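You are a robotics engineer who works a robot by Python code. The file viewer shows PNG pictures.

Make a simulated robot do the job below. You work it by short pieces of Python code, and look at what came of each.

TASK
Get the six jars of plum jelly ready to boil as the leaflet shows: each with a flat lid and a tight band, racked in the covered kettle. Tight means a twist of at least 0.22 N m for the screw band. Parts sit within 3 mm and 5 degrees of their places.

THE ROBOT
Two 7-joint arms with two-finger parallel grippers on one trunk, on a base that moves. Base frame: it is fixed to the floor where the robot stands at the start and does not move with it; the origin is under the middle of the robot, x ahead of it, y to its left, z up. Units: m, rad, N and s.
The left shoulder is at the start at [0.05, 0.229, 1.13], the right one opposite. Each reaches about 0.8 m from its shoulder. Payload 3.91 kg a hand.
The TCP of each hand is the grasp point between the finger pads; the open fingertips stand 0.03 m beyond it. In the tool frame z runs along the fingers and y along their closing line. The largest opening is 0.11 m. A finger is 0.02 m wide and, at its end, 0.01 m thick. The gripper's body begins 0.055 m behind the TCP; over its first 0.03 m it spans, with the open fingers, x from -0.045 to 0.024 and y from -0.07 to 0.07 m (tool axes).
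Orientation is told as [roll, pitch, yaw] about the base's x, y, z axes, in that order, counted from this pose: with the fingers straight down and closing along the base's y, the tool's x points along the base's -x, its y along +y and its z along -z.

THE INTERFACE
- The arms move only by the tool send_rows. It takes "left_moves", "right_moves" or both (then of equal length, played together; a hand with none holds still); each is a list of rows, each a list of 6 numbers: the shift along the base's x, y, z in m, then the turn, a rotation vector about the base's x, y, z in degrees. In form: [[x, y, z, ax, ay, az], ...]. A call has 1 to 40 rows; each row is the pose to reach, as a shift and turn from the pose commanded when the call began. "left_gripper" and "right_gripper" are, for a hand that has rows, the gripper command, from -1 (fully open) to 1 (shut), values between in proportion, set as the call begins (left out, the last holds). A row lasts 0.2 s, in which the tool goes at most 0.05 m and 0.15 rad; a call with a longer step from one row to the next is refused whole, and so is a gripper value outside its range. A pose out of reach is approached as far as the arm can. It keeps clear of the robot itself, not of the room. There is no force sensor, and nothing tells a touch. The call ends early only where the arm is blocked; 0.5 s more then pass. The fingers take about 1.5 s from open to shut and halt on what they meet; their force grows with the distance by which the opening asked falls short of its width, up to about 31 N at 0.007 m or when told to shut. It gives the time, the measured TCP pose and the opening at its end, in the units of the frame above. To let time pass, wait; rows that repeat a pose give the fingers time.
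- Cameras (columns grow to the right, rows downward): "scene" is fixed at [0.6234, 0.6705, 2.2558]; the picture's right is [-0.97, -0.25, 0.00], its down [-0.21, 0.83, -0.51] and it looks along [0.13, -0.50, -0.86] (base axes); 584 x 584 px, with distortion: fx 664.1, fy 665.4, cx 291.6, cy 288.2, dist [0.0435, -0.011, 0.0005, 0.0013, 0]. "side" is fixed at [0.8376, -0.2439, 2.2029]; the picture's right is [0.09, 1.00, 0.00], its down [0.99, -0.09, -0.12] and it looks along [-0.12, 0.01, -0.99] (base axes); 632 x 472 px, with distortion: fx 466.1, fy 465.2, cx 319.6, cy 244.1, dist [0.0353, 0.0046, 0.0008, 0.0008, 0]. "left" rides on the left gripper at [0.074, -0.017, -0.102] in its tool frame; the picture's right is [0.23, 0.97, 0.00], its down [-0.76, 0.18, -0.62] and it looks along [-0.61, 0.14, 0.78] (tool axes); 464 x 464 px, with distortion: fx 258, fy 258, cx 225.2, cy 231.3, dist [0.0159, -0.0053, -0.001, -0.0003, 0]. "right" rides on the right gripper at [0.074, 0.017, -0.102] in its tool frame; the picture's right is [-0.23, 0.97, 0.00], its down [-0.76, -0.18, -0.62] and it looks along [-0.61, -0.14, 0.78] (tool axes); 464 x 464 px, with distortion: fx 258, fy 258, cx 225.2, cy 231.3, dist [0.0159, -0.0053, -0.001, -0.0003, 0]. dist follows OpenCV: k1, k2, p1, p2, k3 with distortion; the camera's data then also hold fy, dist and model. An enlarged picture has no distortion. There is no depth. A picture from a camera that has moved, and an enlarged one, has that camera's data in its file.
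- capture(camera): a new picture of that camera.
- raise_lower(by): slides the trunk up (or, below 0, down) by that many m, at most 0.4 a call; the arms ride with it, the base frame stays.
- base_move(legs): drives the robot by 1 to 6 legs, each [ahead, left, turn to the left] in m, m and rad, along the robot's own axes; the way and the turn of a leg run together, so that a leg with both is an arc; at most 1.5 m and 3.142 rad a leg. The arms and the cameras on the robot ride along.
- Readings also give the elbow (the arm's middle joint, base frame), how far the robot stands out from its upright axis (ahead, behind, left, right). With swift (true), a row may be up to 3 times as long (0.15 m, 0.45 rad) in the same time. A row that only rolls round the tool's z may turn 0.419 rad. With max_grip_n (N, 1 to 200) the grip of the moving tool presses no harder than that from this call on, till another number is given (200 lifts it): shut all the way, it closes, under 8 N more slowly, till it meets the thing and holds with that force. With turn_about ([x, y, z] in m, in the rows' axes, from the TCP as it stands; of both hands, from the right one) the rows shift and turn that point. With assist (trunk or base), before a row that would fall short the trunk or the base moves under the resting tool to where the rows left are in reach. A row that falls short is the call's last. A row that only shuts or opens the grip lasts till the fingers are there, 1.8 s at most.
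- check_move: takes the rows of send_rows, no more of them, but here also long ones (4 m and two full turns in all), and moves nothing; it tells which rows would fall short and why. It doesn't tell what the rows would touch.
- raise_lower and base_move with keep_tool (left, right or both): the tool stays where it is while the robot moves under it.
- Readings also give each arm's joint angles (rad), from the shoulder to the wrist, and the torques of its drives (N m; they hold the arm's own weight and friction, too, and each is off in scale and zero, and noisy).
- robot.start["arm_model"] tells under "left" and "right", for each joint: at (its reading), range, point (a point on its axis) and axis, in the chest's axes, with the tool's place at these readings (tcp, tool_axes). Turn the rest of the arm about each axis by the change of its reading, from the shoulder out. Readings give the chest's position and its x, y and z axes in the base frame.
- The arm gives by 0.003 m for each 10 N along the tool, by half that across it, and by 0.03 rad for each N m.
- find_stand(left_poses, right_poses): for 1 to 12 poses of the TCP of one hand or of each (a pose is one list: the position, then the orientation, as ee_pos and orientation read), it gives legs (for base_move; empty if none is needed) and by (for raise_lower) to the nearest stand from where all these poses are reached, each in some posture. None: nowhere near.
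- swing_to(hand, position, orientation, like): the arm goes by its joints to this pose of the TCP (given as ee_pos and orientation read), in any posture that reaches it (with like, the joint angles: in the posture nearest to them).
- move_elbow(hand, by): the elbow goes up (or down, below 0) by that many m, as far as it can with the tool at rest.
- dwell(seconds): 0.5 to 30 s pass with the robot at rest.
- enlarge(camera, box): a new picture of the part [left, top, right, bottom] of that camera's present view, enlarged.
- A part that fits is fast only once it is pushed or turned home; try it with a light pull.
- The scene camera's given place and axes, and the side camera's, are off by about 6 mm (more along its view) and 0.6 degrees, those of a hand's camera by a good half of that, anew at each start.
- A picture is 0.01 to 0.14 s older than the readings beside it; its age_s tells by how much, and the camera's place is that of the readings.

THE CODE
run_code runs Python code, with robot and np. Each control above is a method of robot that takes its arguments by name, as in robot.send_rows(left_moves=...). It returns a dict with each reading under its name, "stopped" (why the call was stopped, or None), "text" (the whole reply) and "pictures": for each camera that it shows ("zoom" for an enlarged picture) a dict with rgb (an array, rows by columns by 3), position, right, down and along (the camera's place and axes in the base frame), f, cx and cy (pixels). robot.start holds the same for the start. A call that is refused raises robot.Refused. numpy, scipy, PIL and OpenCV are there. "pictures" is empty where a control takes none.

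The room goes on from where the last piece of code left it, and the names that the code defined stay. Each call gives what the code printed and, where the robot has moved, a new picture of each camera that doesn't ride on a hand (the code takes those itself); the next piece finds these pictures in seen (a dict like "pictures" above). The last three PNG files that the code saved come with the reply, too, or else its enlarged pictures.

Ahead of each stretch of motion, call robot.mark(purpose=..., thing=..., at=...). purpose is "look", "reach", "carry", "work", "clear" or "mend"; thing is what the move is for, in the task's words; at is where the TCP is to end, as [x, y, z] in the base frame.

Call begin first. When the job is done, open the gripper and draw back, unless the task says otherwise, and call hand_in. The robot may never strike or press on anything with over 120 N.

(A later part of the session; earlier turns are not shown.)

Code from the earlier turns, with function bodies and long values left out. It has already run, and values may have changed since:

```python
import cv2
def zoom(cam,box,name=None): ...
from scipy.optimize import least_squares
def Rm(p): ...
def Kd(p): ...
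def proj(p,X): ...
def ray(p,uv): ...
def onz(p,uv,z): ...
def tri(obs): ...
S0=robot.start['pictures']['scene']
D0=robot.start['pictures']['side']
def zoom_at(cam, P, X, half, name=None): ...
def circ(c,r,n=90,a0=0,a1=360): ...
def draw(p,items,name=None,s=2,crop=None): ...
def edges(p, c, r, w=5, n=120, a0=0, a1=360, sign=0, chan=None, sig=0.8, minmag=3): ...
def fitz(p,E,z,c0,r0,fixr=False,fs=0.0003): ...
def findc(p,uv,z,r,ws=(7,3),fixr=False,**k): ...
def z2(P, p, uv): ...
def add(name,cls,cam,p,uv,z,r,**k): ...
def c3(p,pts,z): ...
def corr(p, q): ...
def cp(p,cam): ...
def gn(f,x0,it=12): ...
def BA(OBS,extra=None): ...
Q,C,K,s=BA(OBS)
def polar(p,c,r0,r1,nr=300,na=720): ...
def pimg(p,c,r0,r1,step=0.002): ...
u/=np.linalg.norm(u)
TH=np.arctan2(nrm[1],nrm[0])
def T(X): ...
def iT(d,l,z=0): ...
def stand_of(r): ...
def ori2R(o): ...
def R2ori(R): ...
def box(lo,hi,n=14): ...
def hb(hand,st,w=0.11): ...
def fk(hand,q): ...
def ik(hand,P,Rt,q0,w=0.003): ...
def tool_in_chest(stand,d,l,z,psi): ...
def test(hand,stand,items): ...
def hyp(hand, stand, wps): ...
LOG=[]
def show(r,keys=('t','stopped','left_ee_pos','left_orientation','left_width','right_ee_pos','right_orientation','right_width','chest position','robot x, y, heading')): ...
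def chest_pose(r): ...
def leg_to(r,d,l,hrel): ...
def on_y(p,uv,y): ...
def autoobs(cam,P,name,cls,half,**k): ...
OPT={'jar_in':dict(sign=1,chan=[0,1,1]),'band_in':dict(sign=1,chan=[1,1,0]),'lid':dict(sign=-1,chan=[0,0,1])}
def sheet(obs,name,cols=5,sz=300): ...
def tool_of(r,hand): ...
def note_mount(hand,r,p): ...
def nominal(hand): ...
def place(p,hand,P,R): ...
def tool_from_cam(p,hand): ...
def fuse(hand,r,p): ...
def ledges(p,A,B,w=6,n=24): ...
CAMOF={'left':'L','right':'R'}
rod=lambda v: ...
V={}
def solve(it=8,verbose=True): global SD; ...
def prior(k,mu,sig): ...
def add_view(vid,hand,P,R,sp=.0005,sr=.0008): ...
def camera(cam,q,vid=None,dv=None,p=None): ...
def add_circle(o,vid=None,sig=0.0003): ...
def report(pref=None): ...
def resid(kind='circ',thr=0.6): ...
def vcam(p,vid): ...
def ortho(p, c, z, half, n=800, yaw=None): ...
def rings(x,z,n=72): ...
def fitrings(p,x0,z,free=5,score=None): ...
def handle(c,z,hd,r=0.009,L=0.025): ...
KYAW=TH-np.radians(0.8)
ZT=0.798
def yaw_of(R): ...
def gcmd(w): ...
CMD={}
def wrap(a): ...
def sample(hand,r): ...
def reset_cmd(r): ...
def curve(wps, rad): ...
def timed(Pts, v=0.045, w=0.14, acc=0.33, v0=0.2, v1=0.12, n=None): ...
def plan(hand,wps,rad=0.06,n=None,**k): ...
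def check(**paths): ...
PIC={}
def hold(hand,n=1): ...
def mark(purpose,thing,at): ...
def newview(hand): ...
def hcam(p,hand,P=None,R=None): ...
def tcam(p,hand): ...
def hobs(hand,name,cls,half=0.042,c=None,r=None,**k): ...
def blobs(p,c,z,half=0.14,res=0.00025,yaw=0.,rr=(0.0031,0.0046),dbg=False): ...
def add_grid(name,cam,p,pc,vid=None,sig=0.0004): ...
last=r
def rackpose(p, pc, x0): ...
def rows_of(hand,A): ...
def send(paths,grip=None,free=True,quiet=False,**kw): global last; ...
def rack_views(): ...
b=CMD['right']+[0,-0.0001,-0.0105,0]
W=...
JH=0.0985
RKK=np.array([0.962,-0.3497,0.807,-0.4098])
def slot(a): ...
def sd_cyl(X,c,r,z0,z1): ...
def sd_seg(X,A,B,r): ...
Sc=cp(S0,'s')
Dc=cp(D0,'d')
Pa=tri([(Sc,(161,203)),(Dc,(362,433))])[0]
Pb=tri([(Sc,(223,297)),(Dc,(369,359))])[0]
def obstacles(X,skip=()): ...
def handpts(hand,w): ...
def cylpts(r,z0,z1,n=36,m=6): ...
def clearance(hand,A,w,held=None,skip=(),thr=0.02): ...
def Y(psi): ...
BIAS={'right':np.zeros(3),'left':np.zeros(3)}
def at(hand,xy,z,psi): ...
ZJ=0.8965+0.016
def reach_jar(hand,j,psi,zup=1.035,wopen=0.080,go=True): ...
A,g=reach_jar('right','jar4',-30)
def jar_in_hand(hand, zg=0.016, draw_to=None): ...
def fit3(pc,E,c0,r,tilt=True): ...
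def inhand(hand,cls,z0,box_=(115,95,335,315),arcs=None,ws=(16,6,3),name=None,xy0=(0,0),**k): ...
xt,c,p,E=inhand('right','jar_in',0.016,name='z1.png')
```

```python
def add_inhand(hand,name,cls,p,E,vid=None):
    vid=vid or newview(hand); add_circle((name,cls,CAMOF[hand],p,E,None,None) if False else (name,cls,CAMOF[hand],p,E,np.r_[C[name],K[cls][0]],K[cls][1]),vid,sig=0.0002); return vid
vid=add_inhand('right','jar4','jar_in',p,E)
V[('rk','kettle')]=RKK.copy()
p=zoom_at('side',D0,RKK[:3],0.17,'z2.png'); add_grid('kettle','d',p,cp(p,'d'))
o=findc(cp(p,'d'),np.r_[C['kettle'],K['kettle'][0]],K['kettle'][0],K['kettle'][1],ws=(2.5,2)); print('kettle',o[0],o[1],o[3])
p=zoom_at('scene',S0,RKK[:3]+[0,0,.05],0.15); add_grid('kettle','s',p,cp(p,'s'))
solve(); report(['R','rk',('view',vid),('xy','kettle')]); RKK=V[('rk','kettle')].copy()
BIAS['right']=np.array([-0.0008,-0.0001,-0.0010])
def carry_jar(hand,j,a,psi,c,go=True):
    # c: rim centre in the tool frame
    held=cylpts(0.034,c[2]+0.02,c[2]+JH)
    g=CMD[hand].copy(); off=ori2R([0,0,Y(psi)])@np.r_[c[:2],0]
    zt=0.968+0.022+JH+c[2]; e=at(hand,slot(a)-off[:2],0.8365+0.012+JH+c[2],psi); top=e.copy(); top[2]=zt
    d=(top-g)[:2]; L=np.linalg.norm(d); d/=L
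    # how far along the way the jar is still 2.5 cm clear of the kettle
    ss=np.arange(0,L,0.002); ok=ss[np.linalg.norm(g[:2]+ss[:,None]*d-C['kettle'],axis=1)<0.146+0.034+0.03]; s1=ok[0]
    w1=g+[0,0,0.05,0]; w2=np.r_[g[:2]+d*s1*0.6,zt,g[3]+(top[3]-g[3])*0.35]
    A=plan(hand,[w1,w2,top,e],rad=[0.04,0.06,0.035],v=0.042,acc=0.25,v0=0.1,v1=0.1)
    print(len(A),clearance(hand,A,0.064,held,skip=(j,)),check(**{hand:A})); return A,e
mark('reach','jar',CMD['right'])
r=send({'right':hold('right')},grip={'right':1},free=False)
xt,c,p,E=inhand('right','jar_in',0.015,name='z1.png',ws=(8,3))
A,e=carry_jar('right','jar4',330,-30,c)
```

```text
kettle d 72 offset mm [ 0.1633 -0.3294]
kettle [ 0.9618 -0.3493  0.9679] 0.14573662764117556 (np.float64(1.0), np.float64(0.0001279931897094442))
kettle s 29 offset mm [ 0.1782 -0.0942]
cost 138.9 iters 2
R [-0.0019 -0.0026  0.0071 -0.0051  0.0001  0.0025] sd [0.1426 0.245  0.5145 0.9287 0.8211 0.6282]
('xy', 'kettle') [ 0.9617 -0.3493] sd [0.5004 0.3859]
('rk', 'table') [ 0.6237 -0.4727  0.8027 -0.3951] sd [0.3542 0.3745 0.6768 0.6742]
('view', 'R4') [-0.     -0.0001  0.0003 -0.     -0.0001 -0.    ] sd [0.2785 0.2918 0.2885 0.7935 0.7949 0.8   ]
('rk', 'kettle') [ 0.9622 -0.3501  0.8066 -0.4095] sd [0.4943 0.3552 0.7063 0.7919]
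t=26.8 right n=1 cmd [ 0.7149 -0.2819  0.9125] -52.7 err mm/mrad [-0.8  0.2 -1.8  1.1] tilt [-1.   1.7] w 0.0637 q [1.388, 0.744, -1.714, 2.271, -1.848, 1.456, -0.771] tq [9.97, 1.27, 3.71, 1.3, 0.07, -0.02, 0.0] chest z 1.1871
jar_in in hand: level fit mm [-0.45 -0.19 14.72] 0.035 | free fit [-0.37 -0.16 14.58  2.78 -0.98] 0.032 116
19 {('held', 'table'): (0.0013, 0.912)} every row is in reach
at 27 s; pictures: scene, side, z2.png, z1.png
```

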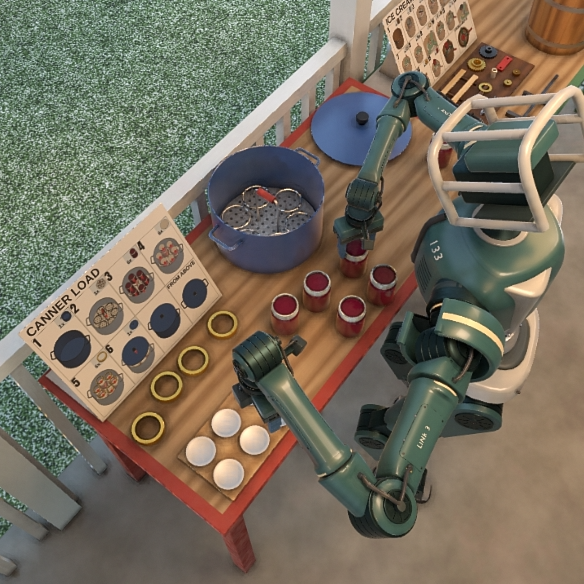

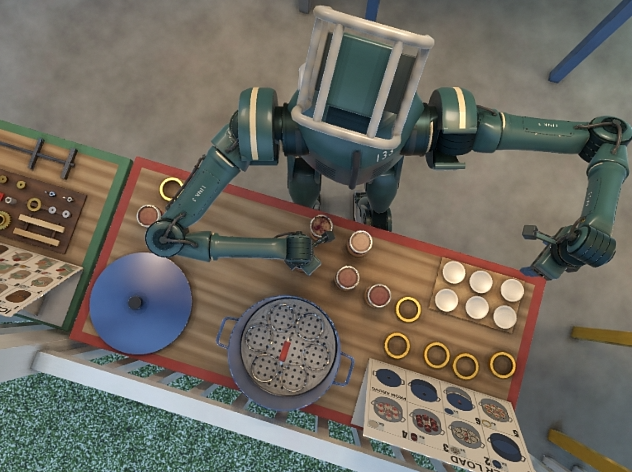

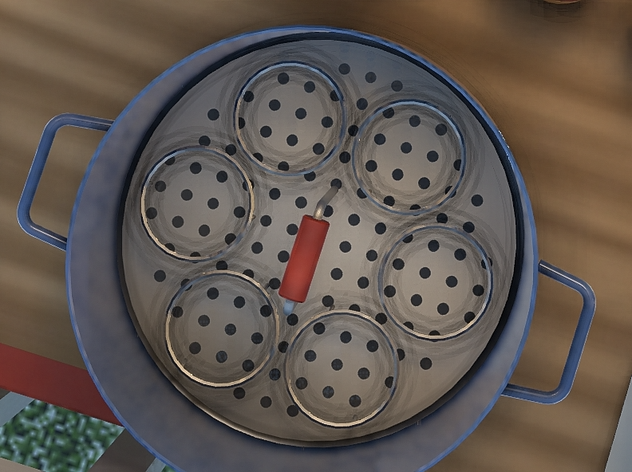

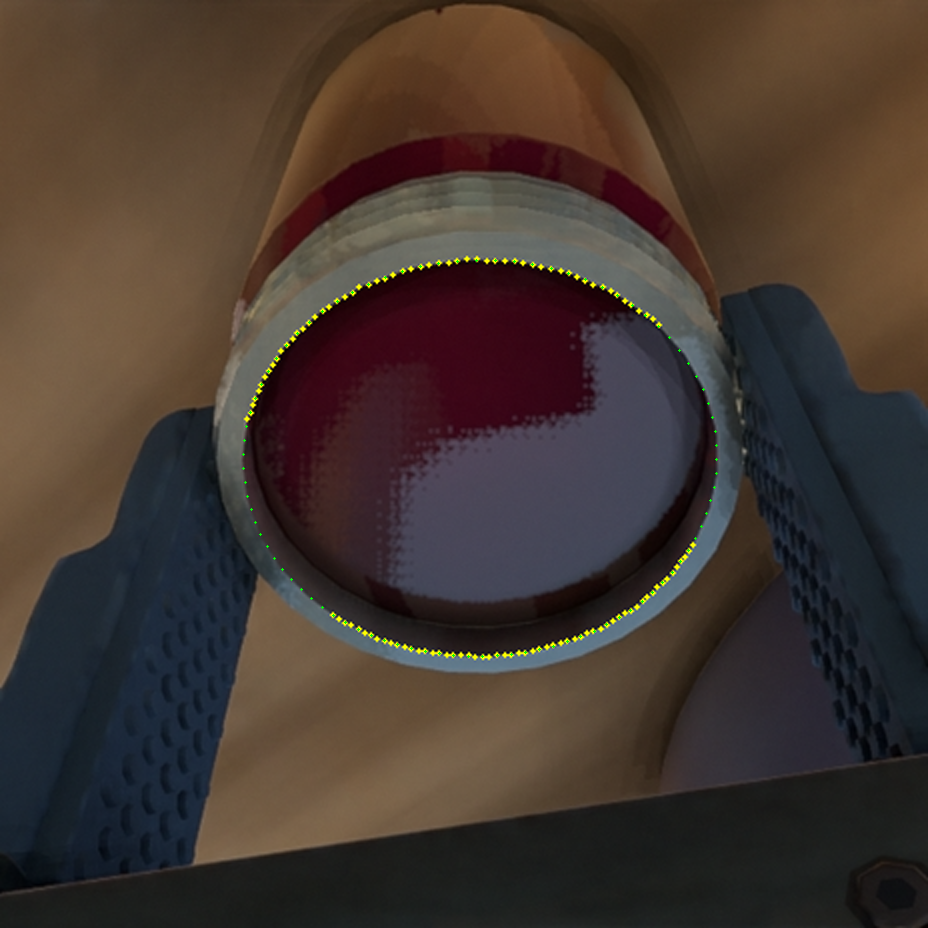

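```python
def tool_by_grid(hand,name=None):
    # the tool's true pose from the rack's holes seen by its camera
    P,R,p0=PIC[hand]; p=zoom(hand,[40,0,420,300]); pc=hcam(p,hand)
    X,U=blobs(pc,RKK,RKK[2]); c_,s_=np.cos(RKK[3]),np.sin(RKK[3]); d=X[:,:2]-RKK[:2]; B=np.array([[c_,s_],[-s_,c_]])
    loc=d@B.T/V['grid'][0]; ij=np.round(loc); ok=np.abs(loc-ij).max(1)<0.2; G=np.c_[RKK[:2]+V['grid'][0]*ij[ok]@B,np.full(ok.sum(),RKK[2])]; U=U[ok]
    def f(q): return np.r_[(proj(hcam(p,hand,P+q[:3],rod(q[3:])@R),G)-U).ravel()/0.25 if len(U) else [],q[:3]/0.0006,q[3:]/0.0009]
    s_=least_squares(f,np.zeros(6),x_scale=.001,loss='soft_l1',f_scale=2); q=s_.x
    print('grid: holes',len(U),'corr mm/mrad',np.round(q*1000,2),'rms',round(np.std(s_.fun),2))
    P2,R2=P+q[:3],rod(q[3:])@R
    return P2,R2,hcam(p,hand,P2,R2),G
def jar_lineup(hand,a,name='z1.png'):
    xt,c,p,E=inhand(hand,'jar_in',0.015,ws=(10,3)); P,R,pc,G=tool_by_grid(hand)
    n=np.array([xt[3],xt[4],1.]); top=P+R@xt[:3]; bot=top+JH*(R@n); err=bot[:2]-slot(a)
    print('jar top',top,'bottom',bot,'off its ring mm',np.round(err*1000,2),'top off',np.round((top[:2]-slot(a))*1000,2),'bias',np.round((P-CMD[hand][:3])*1000,2))
    draw(pc,[G,circ(np.r_[slot(a),0.836],0.0376),circ(bot,0.034)],name)
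    return top,bot,err
mark('carry','jar',e)
r=send({'right':A})
top,bot,err=jar_lineup('right',330)
p=zoom_at('scene',S0,np.r_[slot(330),0.89],0.09); draw(cp(p,'s'),[circ(np.r_[slot(330),0.836],0.0376),circ(bot,0.034),circ(top,0.0315)],'z2.png',s=2);
```

```text
t=31.2 right n=19 cmd [ 1.0141 -0.4187  0.9627] -52.7 err mm/mrad [ 0.8 -1.5 -1.4  1. ] tilt [-1.2  1.5] w 0.0637 q [1.499, 0.415, -1.546, 0.824, -1.616, 1.524, -1.913] tq [19.11, 0.14, 4.04, 0.53, 0.08, 0.06, 0.04] chest z 1.1872
jar_in in hand: level fit mm [-0.48 -0.17 14.72] 0.034 | free fit [-0.43 -0.16 14.63  1.71 -0.67] 0.029 116
grid: holes 26 corr mm/mrad [-1.17  0.37  0.01  0.18  0.21 -1.28] rms 0.46
jar top [ 1.0139 -0.4203  0.9468] bottom [ 1.0136 -0.4203  0.8483] off its ring mm [ 0.12 -1.02] top off [ 0.44 -1.01] bias [-0.35 -1.13 -1.34]
at 31 s; pictures: scene, side, z1.png, z2.png
```

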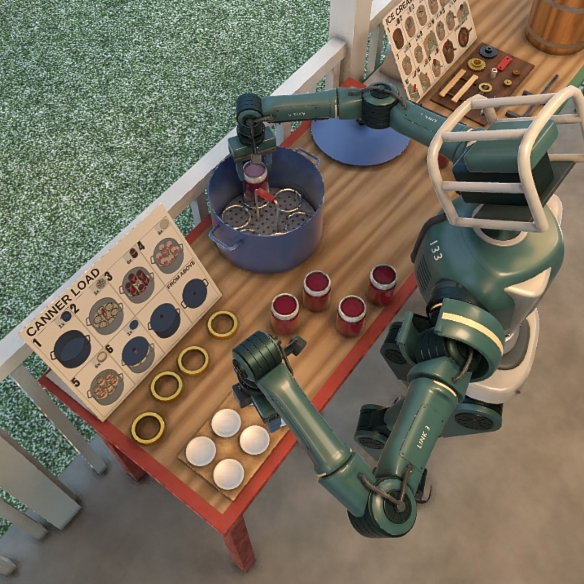

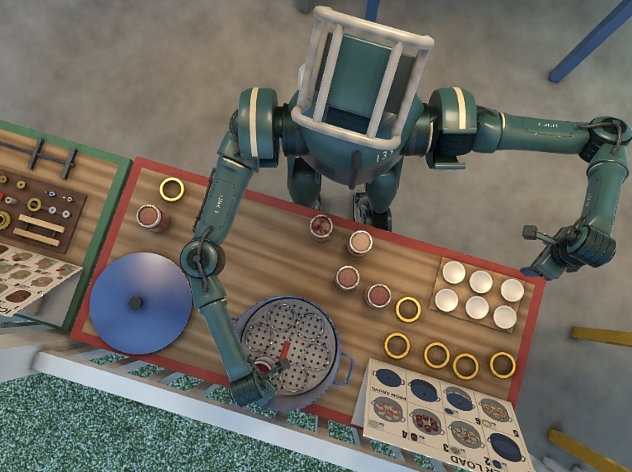

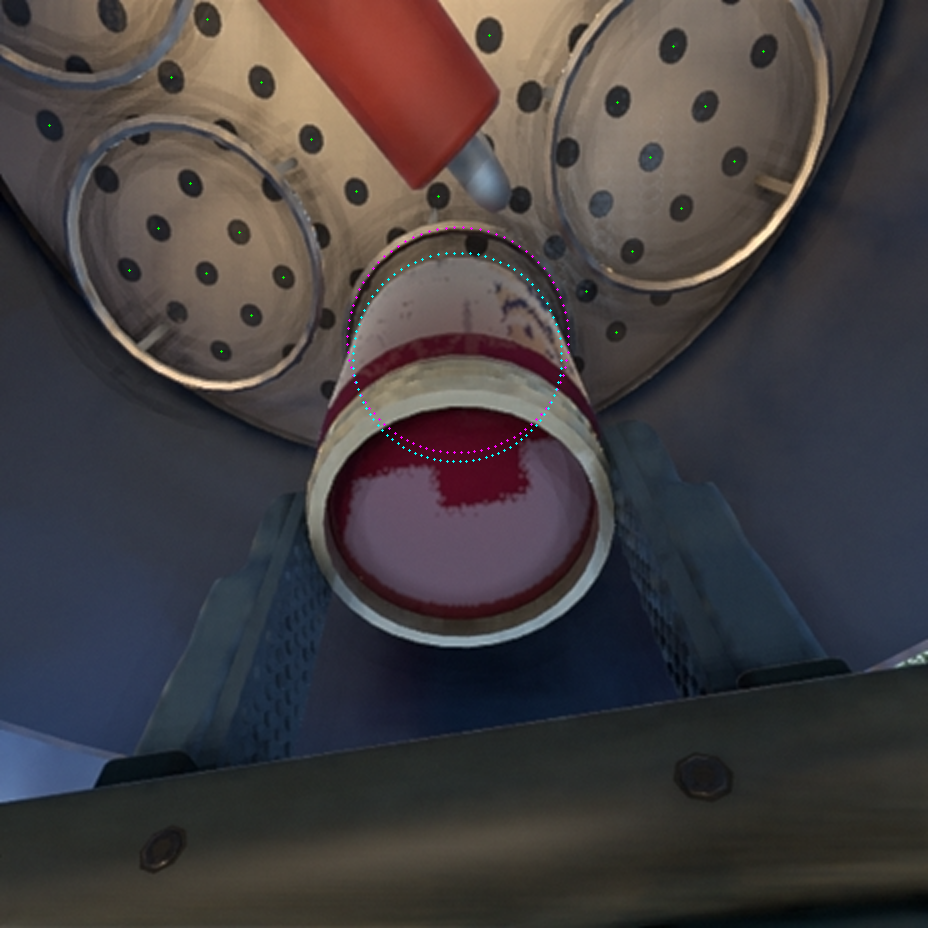

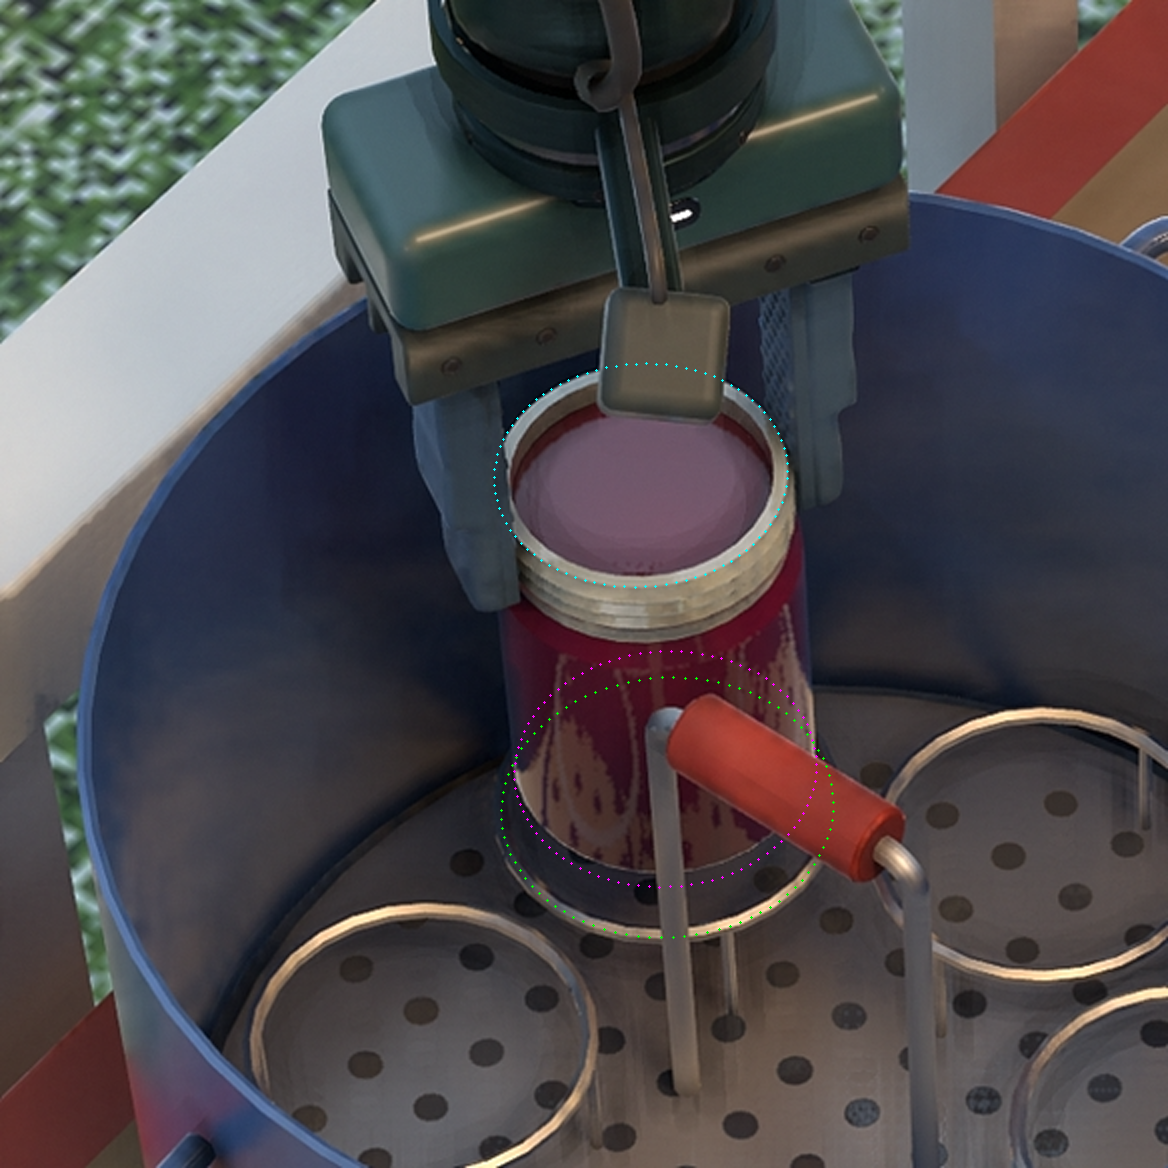

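```python
p=zoom_at('scene',S0,top,0.05); pc=cp(p,'s')
cc,rr,E,q=findc(pc,top,top[2],K['jar_in'][1],ws=(10,5,3),a0=20,a1=190,**OPT['jar_in']); print(cc,rr,q,(cc-top)*1000)
im=pc['rgb'].copy()
for e_ in E: cv2.circle(im,(int(round(e_[0])),int(round(e_[1]))),1,(255,255,0),-1)
q=dict(pc); q['rgb']=im; draw(q,[circ(top,K['jar_in'][1])],'z1.png')
p=zoom_at('side',D0,top,0.05); draw(cp(p,'d'),[circ(top,K['jar_in'][1])],'z2.png')
print(PIC['right'][0],last['right_ee_pos'],last['right_orientation'])
```

```text
[ 1.0136 -0.42    0.9468] 0.028293652111759708 (np.float64(1.0), np.float64(6.705727765231563e-05)) [-0.2882  0.2669  0.    ]
[ 1.0149 -0.4202  0.9614] [1.0151, -0.421, 0.9608] [-0.002, 0.0, -0.919]
at 31 s; pictures: z1.png, z2.png
```

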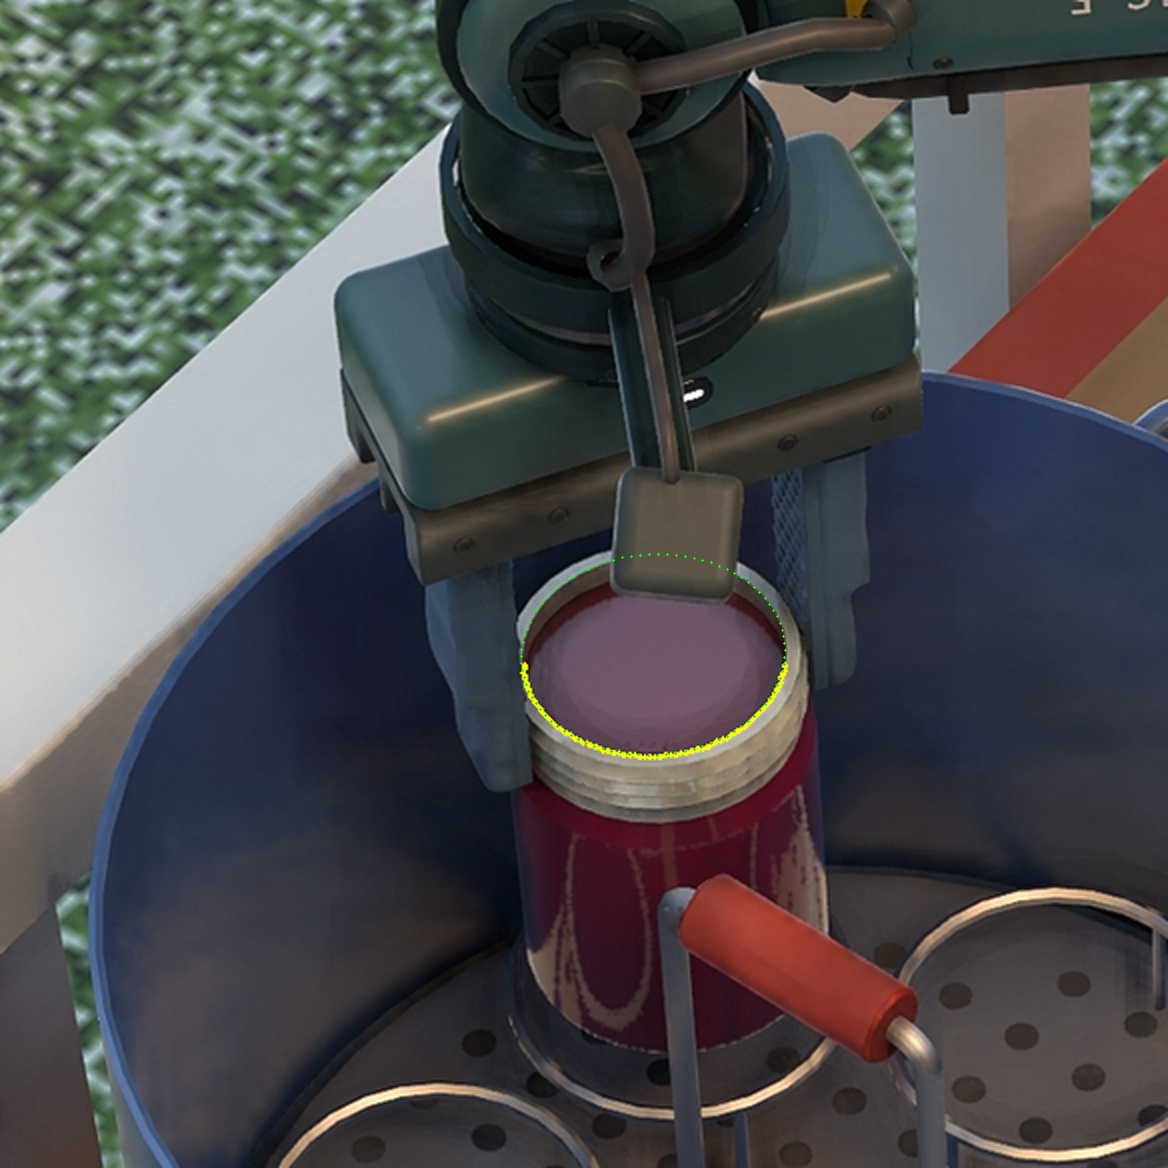

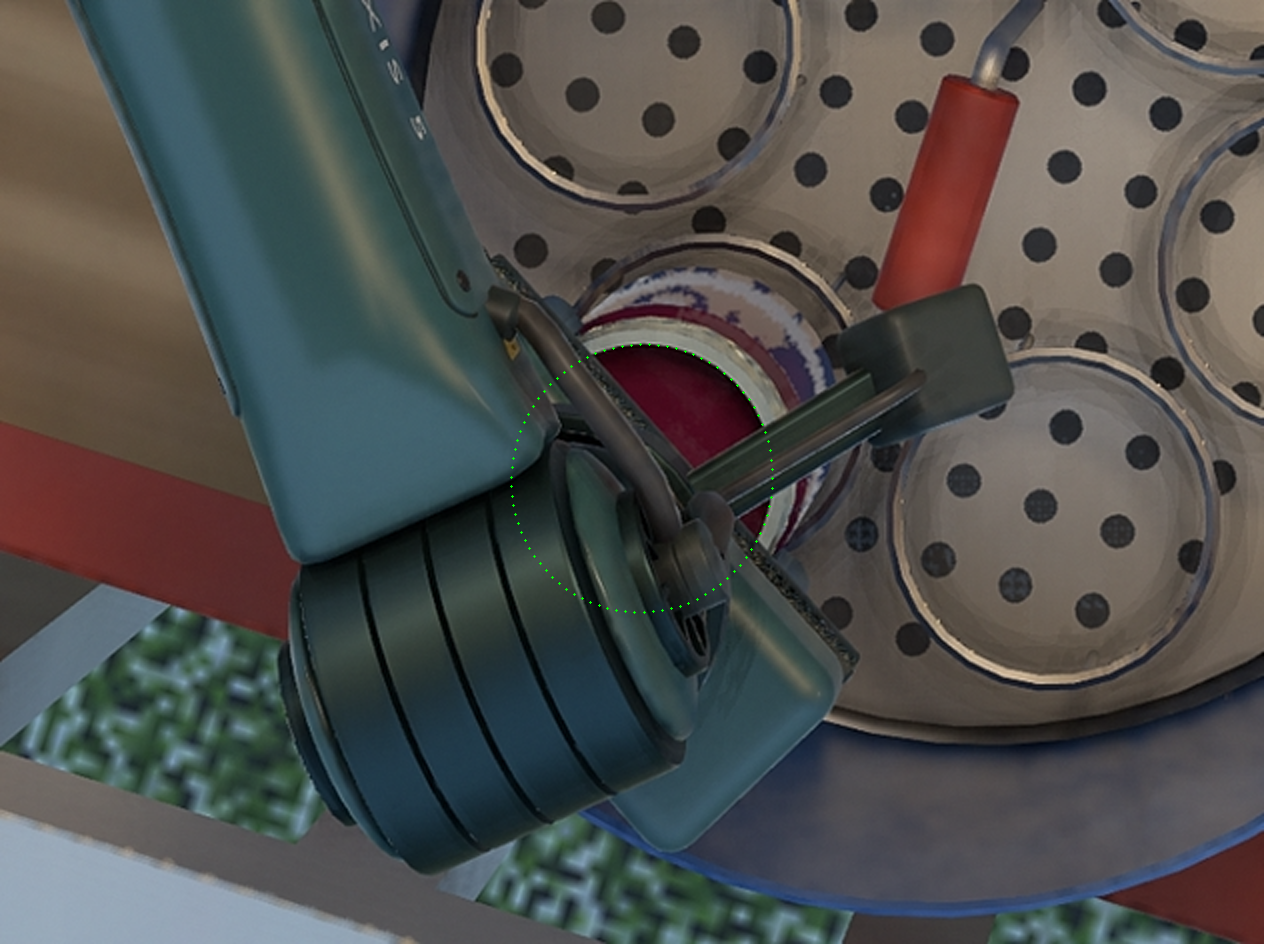

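```python
def lower_jar(hand,bot,err):
    s0=CMD[hand].copy(); a=s0+[-err[0],-err[1],-0.007,0]; b=s0+[-err[0],-err[1],RKK[2]-bot[2]-0.0012,0]
    mark('carry','jar',b)
    return send({hand:plan(hand,[a,b],rad=0.003,v=0.012,acc=0.3,v0=0.3,v1=0.2)},free=False)
r=lower_jar('right',bot,np.array([0,-0.00085]))
top,bot,err=jar_lineup('right',330)
```

```text
t=32.8 right n=7 cmd [ 1.0141 -0.4179  0.9199] -52.7 err mm/mrad [ 0.3 -0.1 -1.1  2.5] tilt [-0.8  1.1] w 0.0637 q [1.431, 0.393, -1.559, 0.785, -1.634, 1.45, -1.929] tq [17.97, 0.63, 3.63, 0.23, 0.03, -0.13, -0.05] chest z 1.1872
jar_in in hand: level fit mm [-0.45 -0.16 14.65] 0.032 | free fit [-0.42 -0.15 14.59  1.27 -0.41] 0.033 116
grid: holes 20 corr mm/mrad [-0.79 -0.53  0.25 -0.   -0.16 -1.88] rms 0.49
jar top [ 1.0137 -0.4189  0.9044] bottom [ 1.0136 -0.4189  0.8059] off its ring mm [0.11 0.34] top off [0.31 0.35] bias [-0.49 -0.63 -0.84]
at 33 s; pictures: scene, side, z1.png
```

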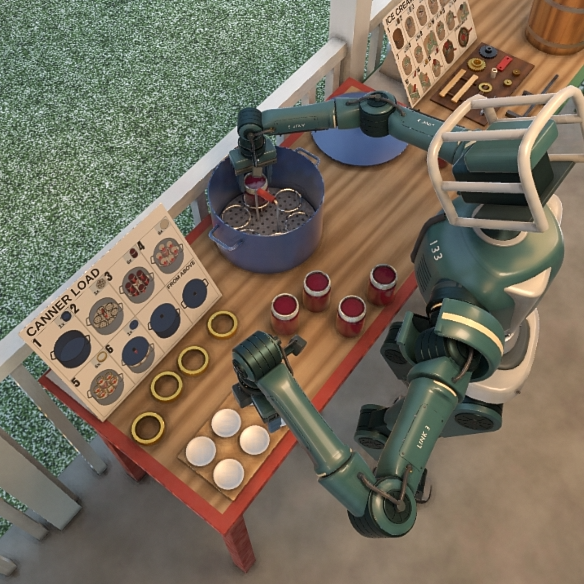

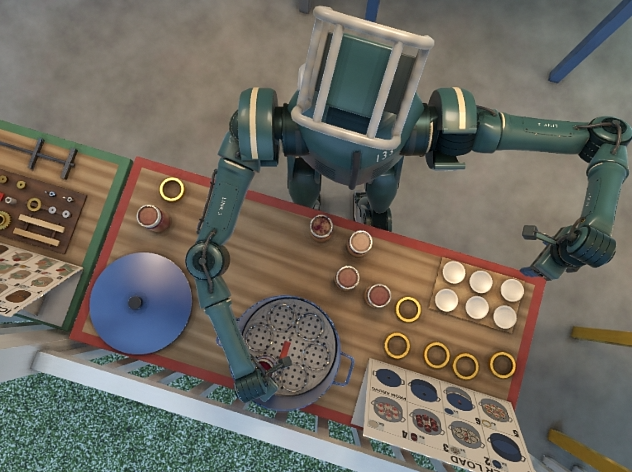

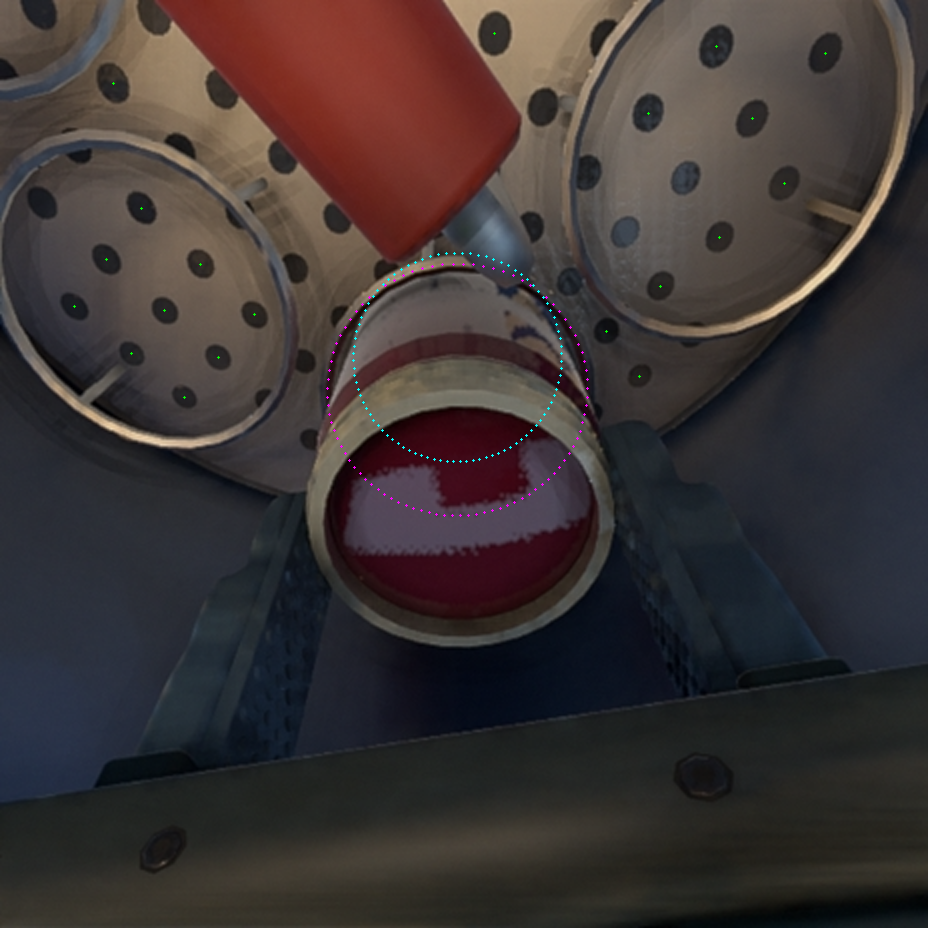

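```python
JAR_AT={}
def release_jar(hand,j,a,top):
    W['jars'][j]=np.r_[top[:2],0.806]; JAR_AT[a]=j
    mark('clear','jar',np.r_[CMD[hand][:2],1.035])
    return send({hand:hold(hand)},grip={hand:gcmd(0.078)},free=False,quiet=True)
def fetch_jar(hand,j,psi,a,psi2):
    A,g=reach_jar(hand,j,psi,wopen=0.078); mark('reach','jar',g)
    send({hand:A})
    xt,c,p,E=inhand(hand,'jar_in',0.016); assert np.abs(c[:2]).max()<0.003 and abs(c[2]-0.016)<0.003
    add_inhand(hand,j,'jar_in',p,E)
    r=send({hand:hold(hand)},grip={hand:1},free=False,quiet=True); print('width',r[hand+'_width']); assert 0.061<r[hand+'_width']<0.066
    xt,c,p,E=inhand(hand,'jar_in',c[2],ws=(12,3)); assert np.abs(c[:2]).max()<0.003
    A,e=carry_jar(hand,j,a,psi2,c); assert 'every row' in check(**{hand:A})
    mark('carry','jar',e); send({hand:A})
    return jar_lineup(hand,a)
BIAS['right']=np.array([-0.0006,-0.0005,-0.0012])
release_jar('right','jar4',330,top)
top,bot,err=fetch_jar('right','jar1',-20,30,0)
```

```text
16 {('hand', 'jar4'): (0.0053, 0.929), ('hand', 'jar1'): (0.0054, 0.914), ('hand', 'jar0'): (0.0125, 0.914)} every row is in reach
t=37.1 right n=16 cmd [ 0.7839 -0.16    0.9137] -42.7 err mm/mrad [ 0.2 -1.4 -1.5  1.6] tilt [-2.  -1.2] w 0.0773 q [1.414, 0.29, -1.682, 1.841, -1.759, 1.464, -0.929] tq [12.25, 0.23, 4.44, 1.19, 0.06, 0.0, 0.04] chest z 1.1894
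jar_in in hand: level fit mm [ 0.78  0.56 16.57] 0.029 | free fit [ 0.85  0.58 16.43  2.75 -0.45] 0.033 116
width 0.0634
jar_in in hand: level fit mm [ 0.45 -0.19 16.66] 0.037 | free fit [ 0.54 -0.18 16.5   2.97  1.78] 0.031 116
19 {('hand', 'jar0'): (0.0186, 0.914), ('hand', 'kettle'): (0.0166, 0.972), ('held', 'table'): (0.0005, 0.914), ('held', 'jar4'): (0.0186, 0.965)} every row is in reach
t=42.5 right n=19 cmd [ 1.0488 -0.3398  0.9649] -22.7 err mm/mrad [-1.6 -0.2 -1.2 -1.6] tilt [3.  5.1] w 0.0639 q [1.503, 0.068, -1.531, 0.4, -1.628, 1.525, -2.513] tq [20.02, -0.37, 2.24, 0.15, 0.1, 0.02, -0.06] chest z 1.19
jar_in in hand: level fit mm [ 0.6  -0.15 21.52] 0.033 | free fit [ 0.51 -0.16 21.7  -3.33 -1.69] 0.033 116
grid: holes 25 corr mm/mrad [-0.05  0.09  0.27 -0.19  0.1  -0.03] rms 0.33
jar top [ 1.0465 -0.3399  0.9423] bottom [ 1.0463 -0.3399  0.8438] off its ring mm [-1.47  0.45] top off [-1.19  0.45] bias [-1.64 -0.16 -0.91]
at 42 s; pictures: scene, side, z1.png
```

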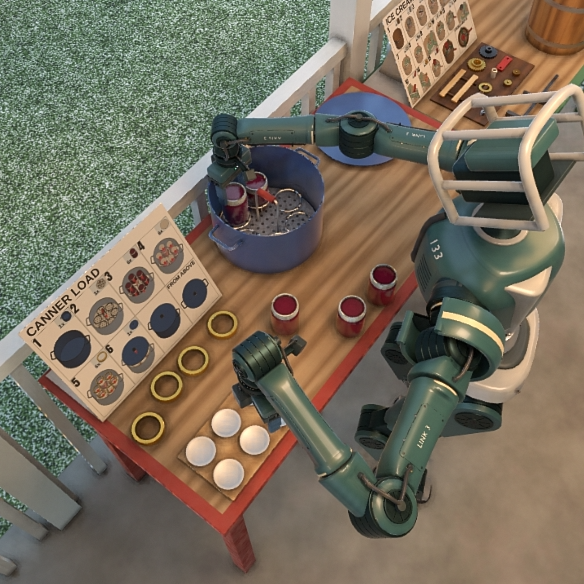

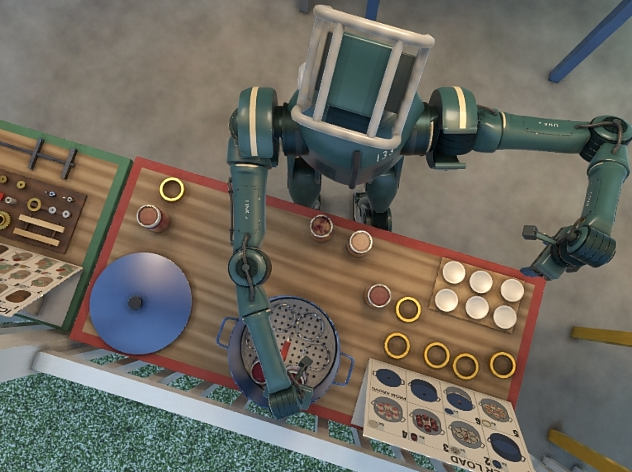

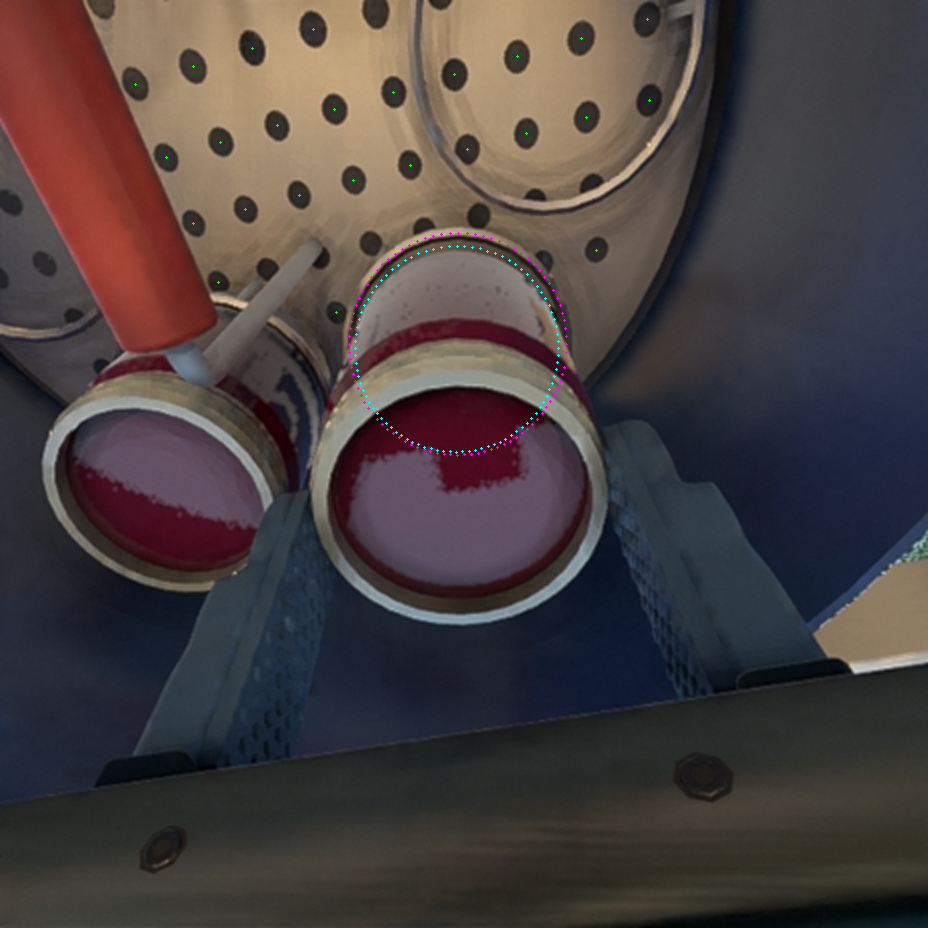

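```python
r=lower_jar('right',bot,np.array([-0.0013,0.00045]))
top,bot,err=jar_lineup('right',30)
```

```text
t=44.2 right n=6 cmd [ 1.0501 -0.3403  0.9265] -22.7 err mm/mrad [-0.4  0.  -0.9 -1.4] tilt [3.1 5.2] w 0.0639 q [1.459, -0.017, -1.595, 0.22, -1.571, 1.461, -2.606] tq [18.32, -0.68, 1.16, 0.01, 0.02, -0.05, 0.0] chest z 1.1868
jar_in in hand: level fit mm [ 0.6  -0.14 21.47] 0.03 | free fit [ 0.5  -0.16 21.69 -4.06 -1.29] 0.034 116
grid: holes 21 corr mm/mrad [-0.35 -1.06  0.38 -0.22  0.1  -0.99] rms 0.39
jar top [ 1.0487 -0.3412  0.9043] bottom [ 1.0485 -0.3412  0.8058] off its ring mm [ 0.76 -0.88] top off [ 0.97 -0.89] bias [-0.79 -1.05 -0.54]
at 44 s; pictures: scene, side, z1.png
```

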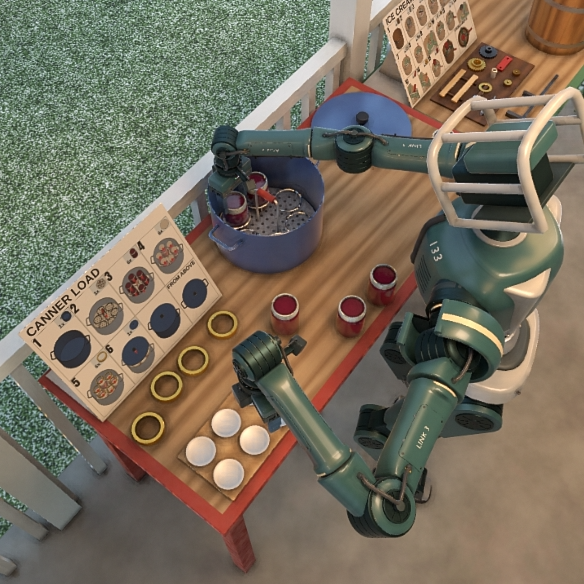

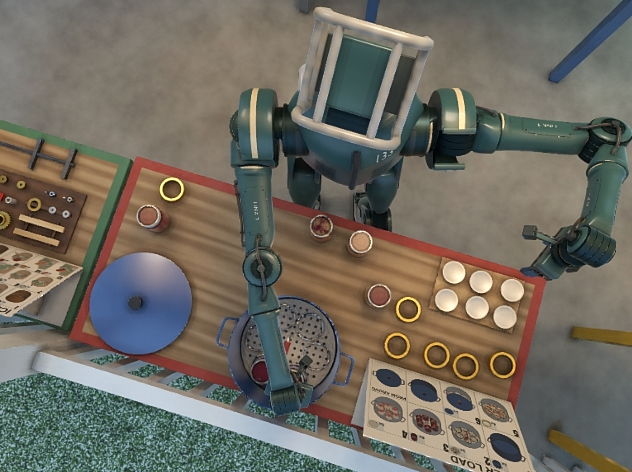

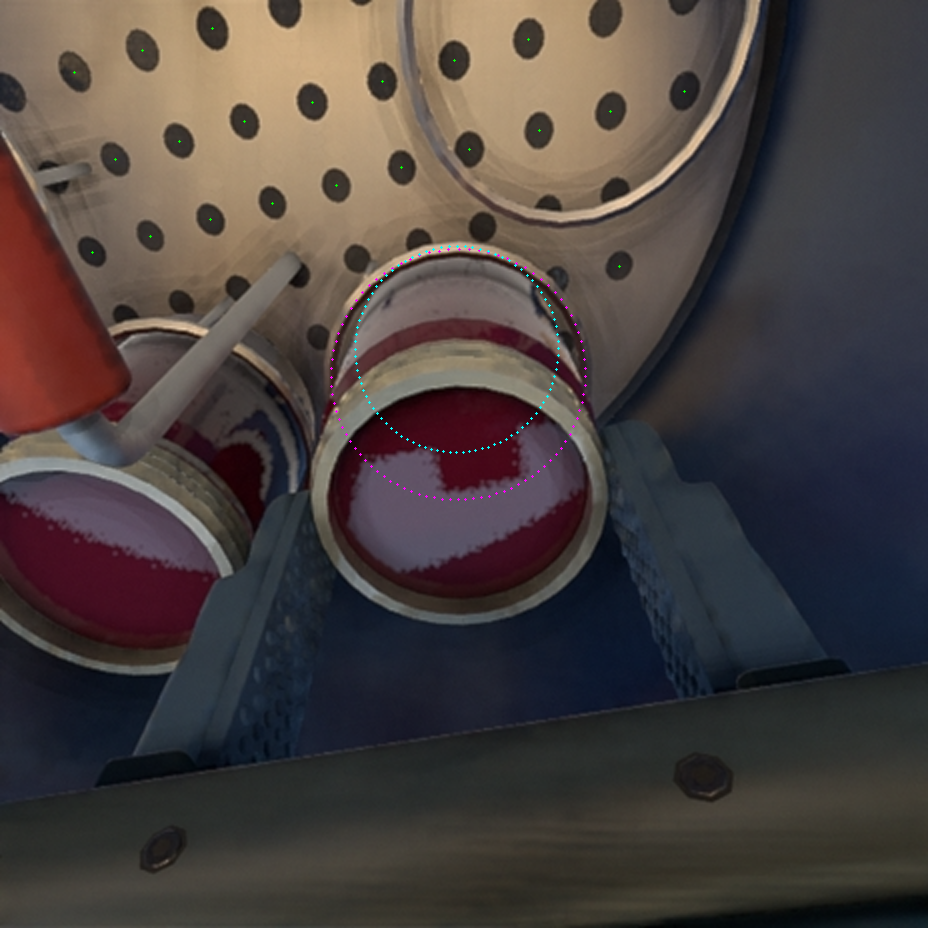

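```python
print([(l[0],l[5]) for l in LOG[-10:]])
ZJ=0.8965+0.0145
def fetch_jar(hand,j,psi,a,psi2):
    A,g=reach_jar(hand,j,psi,wopen=0.078); mark('reach','jar',g)
    send({hand:A})
    xt,c,p,E=inhand(hand,'jar_in',0.0145); assert np.abs(c[:2]).max()<0.003 and abs(c[2]-0.0145)<0.003
    add_inhand(hand,j,'jar_in',p,E)
    r=send({hand:hold(hand,2)},grip={hand:1},free=False,quiet=True); print('width',r[hand+'_width'],r['t']); assert 0.061<r[hand+'_width']<0.066
    xt,c,p,E=inhand(hand,'jar_in',c[2],ws=(12,3)); assert np.abs(c[:2]).max()<0.003
    A,e=carry_jar(hand,j,a,psi2,c); assert 'every row' in check(**{hand:A})
    mark('carry','jar',e); send({hand:A})
    return jar_lineup(hand,a)
release_jar('right','jar1',30,top)
top,bot,err=fetch_jar('right','jar0',10,90,30)
```

```text
[(22.6, 0.0402), (25.7, 0.0804), (26.8, 0.0637), (31.2, 0.0637), (32.8, 0.0637), (33.4, 0.0773), (37.1, 0.0773), (38.1, 0.0634), (42.5, 0.0639), (44.2, 0.0639)]
15 {('hand', 'kettle'): (0.0098, 0.926), ('hand', 'jar1'): (0.0048, 0.936), ('hand', 'jar4'): (0.0048, 0.926), ('hand', 'jar0'): (0.0055, 0.922)} every row is in reach
t=48.1 right n=15 cmd [ 0.8425 -0.0784  0.9122] -12.7 err mm/mrad [-0.4 -0.1 -1.  -2.2] tilt [-1.  -0.6] w 0.0774 q [1.415, -0.016, -1.662, 1.398, -1.71, 1.459, -1.588] tq [13.39, -0.2, 4.4, 1.0, 0.03, -0.06, 0.01] chest z 1.1873
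jar_in in hand: level fit mm [-0.67  0.5  15.38] 0.032 | free fit [-0.58  0.51 15.23  3.    0.59] 0.031 116
width 0.0648 49.1
jar_in in hand: level fit mm [-0.49 -0.16 15.43] 0.043 | free fit [-0.41 -0.17 15.28  2.83  4.59] 0.033 116
17 {('hand', 'kettle'): (0.0083, 0.964), ('held', 'table'): (0.0003, 0.912), ('held', 'jar1'): (0.0198, 0.983), ('held', 'kettle'): (0.0183, 1.098)} every row is in reach
t=52.9 right n=17 cmd [ 0.9966 -0.2705  0.9636] 7.3 err mm/mrad [-0.4  2.4 -1.7 -0.8] tilt [3.1 2.5] w 0.0648 q [1.492, 0.211, -1.541, 0.949, -1.639, 1.536, -2.632] tq [18.26, 0.65, 4.31, 0.73, 0.06, 0.03, 0.05] chest z 1.1873
jar_in in hand: level fit mm [-0.54 -0.16 15.44] 0.04 | free fit [-0.44 -0.17 15.25  3.34  4.75] 0.034 116
grid: holes 24 corr mm/mrad [ 0.24 -2.18 -0.13 -0.28 -0.07  0.16] rms 0.72
jar top [ 0.9968 -0.2704  0.9466] bottom [ 0.9962 -0.2697  0.8481] off its ring mm [-0.26  1.42] top off [0.36 0.72] bias [-0.15  0.19 -1.82]
at 53 s; pictures: scene, side, z1.png
```

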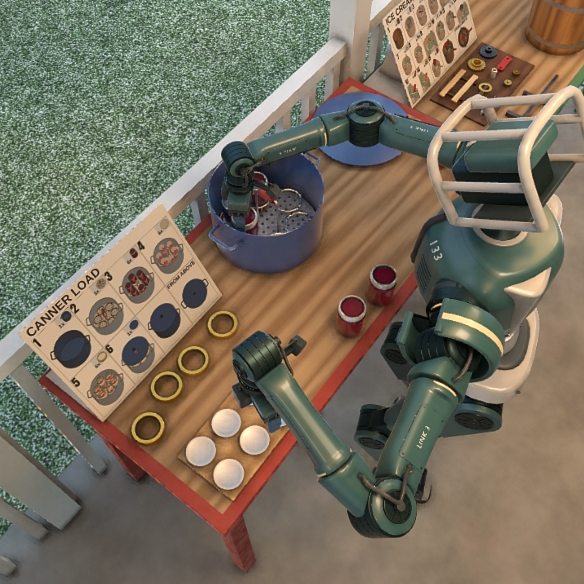

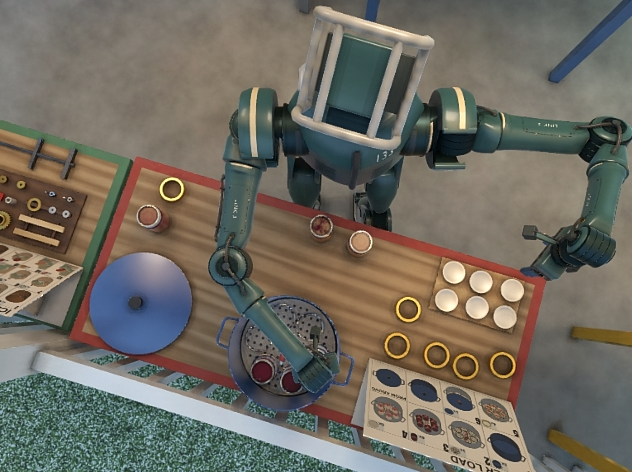

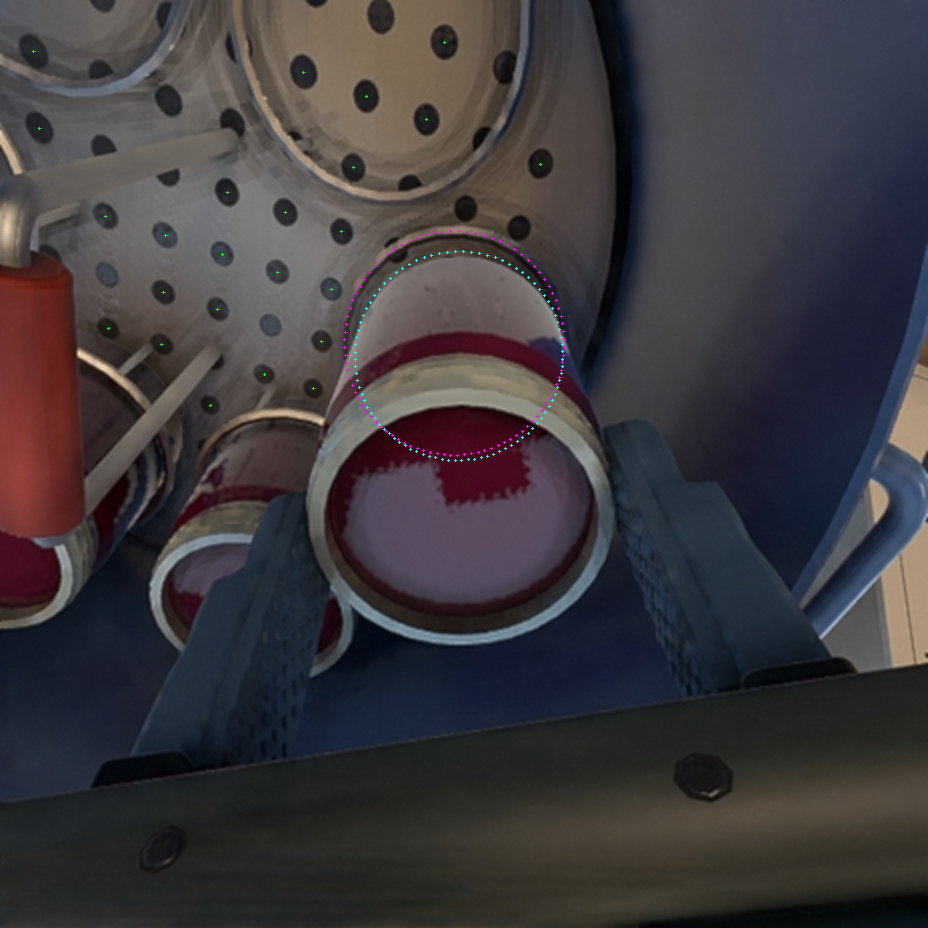

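```python
r=lower_jar('right',bot,np.array([0.0,0.0009]))
top,bot,err=jar_lineup('right',90)
```

```text
t=54.6 right n=7 cmd [ 0.9966 -0.2714  0.921 ] 7.3 err mm/mrad [-0.9 -0.6 -0.6 -0.8] tilt [3.3 2.2] w 0.0648 q [1.428, 0.208, -1.566, 0.93, -1.667, 1.468, -2.642] tq [18.29, 0.36, 4.28, 0.73, 0.08, 0.05, -0.01] chest z 1.1873
jar_in in hand: level fit mm [-0.53 -0.15 15.43] 0.042 | free fit [-0.44 -0.17 15.25  3.09  5.19] 0.034 116
grid: holes 20 corr mm/mrad [-0.97 -0.82 -0.04 -0.16  0.2   0.48] rms 0.49
jar top [ 0.9951 -0.2729  0.9051] bottom [ 0.9945 -0.2722  0.8066] off its ring mm [-1.93 -1.03] top off [-1.33 -1.81] bias [-1.85 -1.45 -0.64]
at 55 s; pictures: scene, side, z1.png
```

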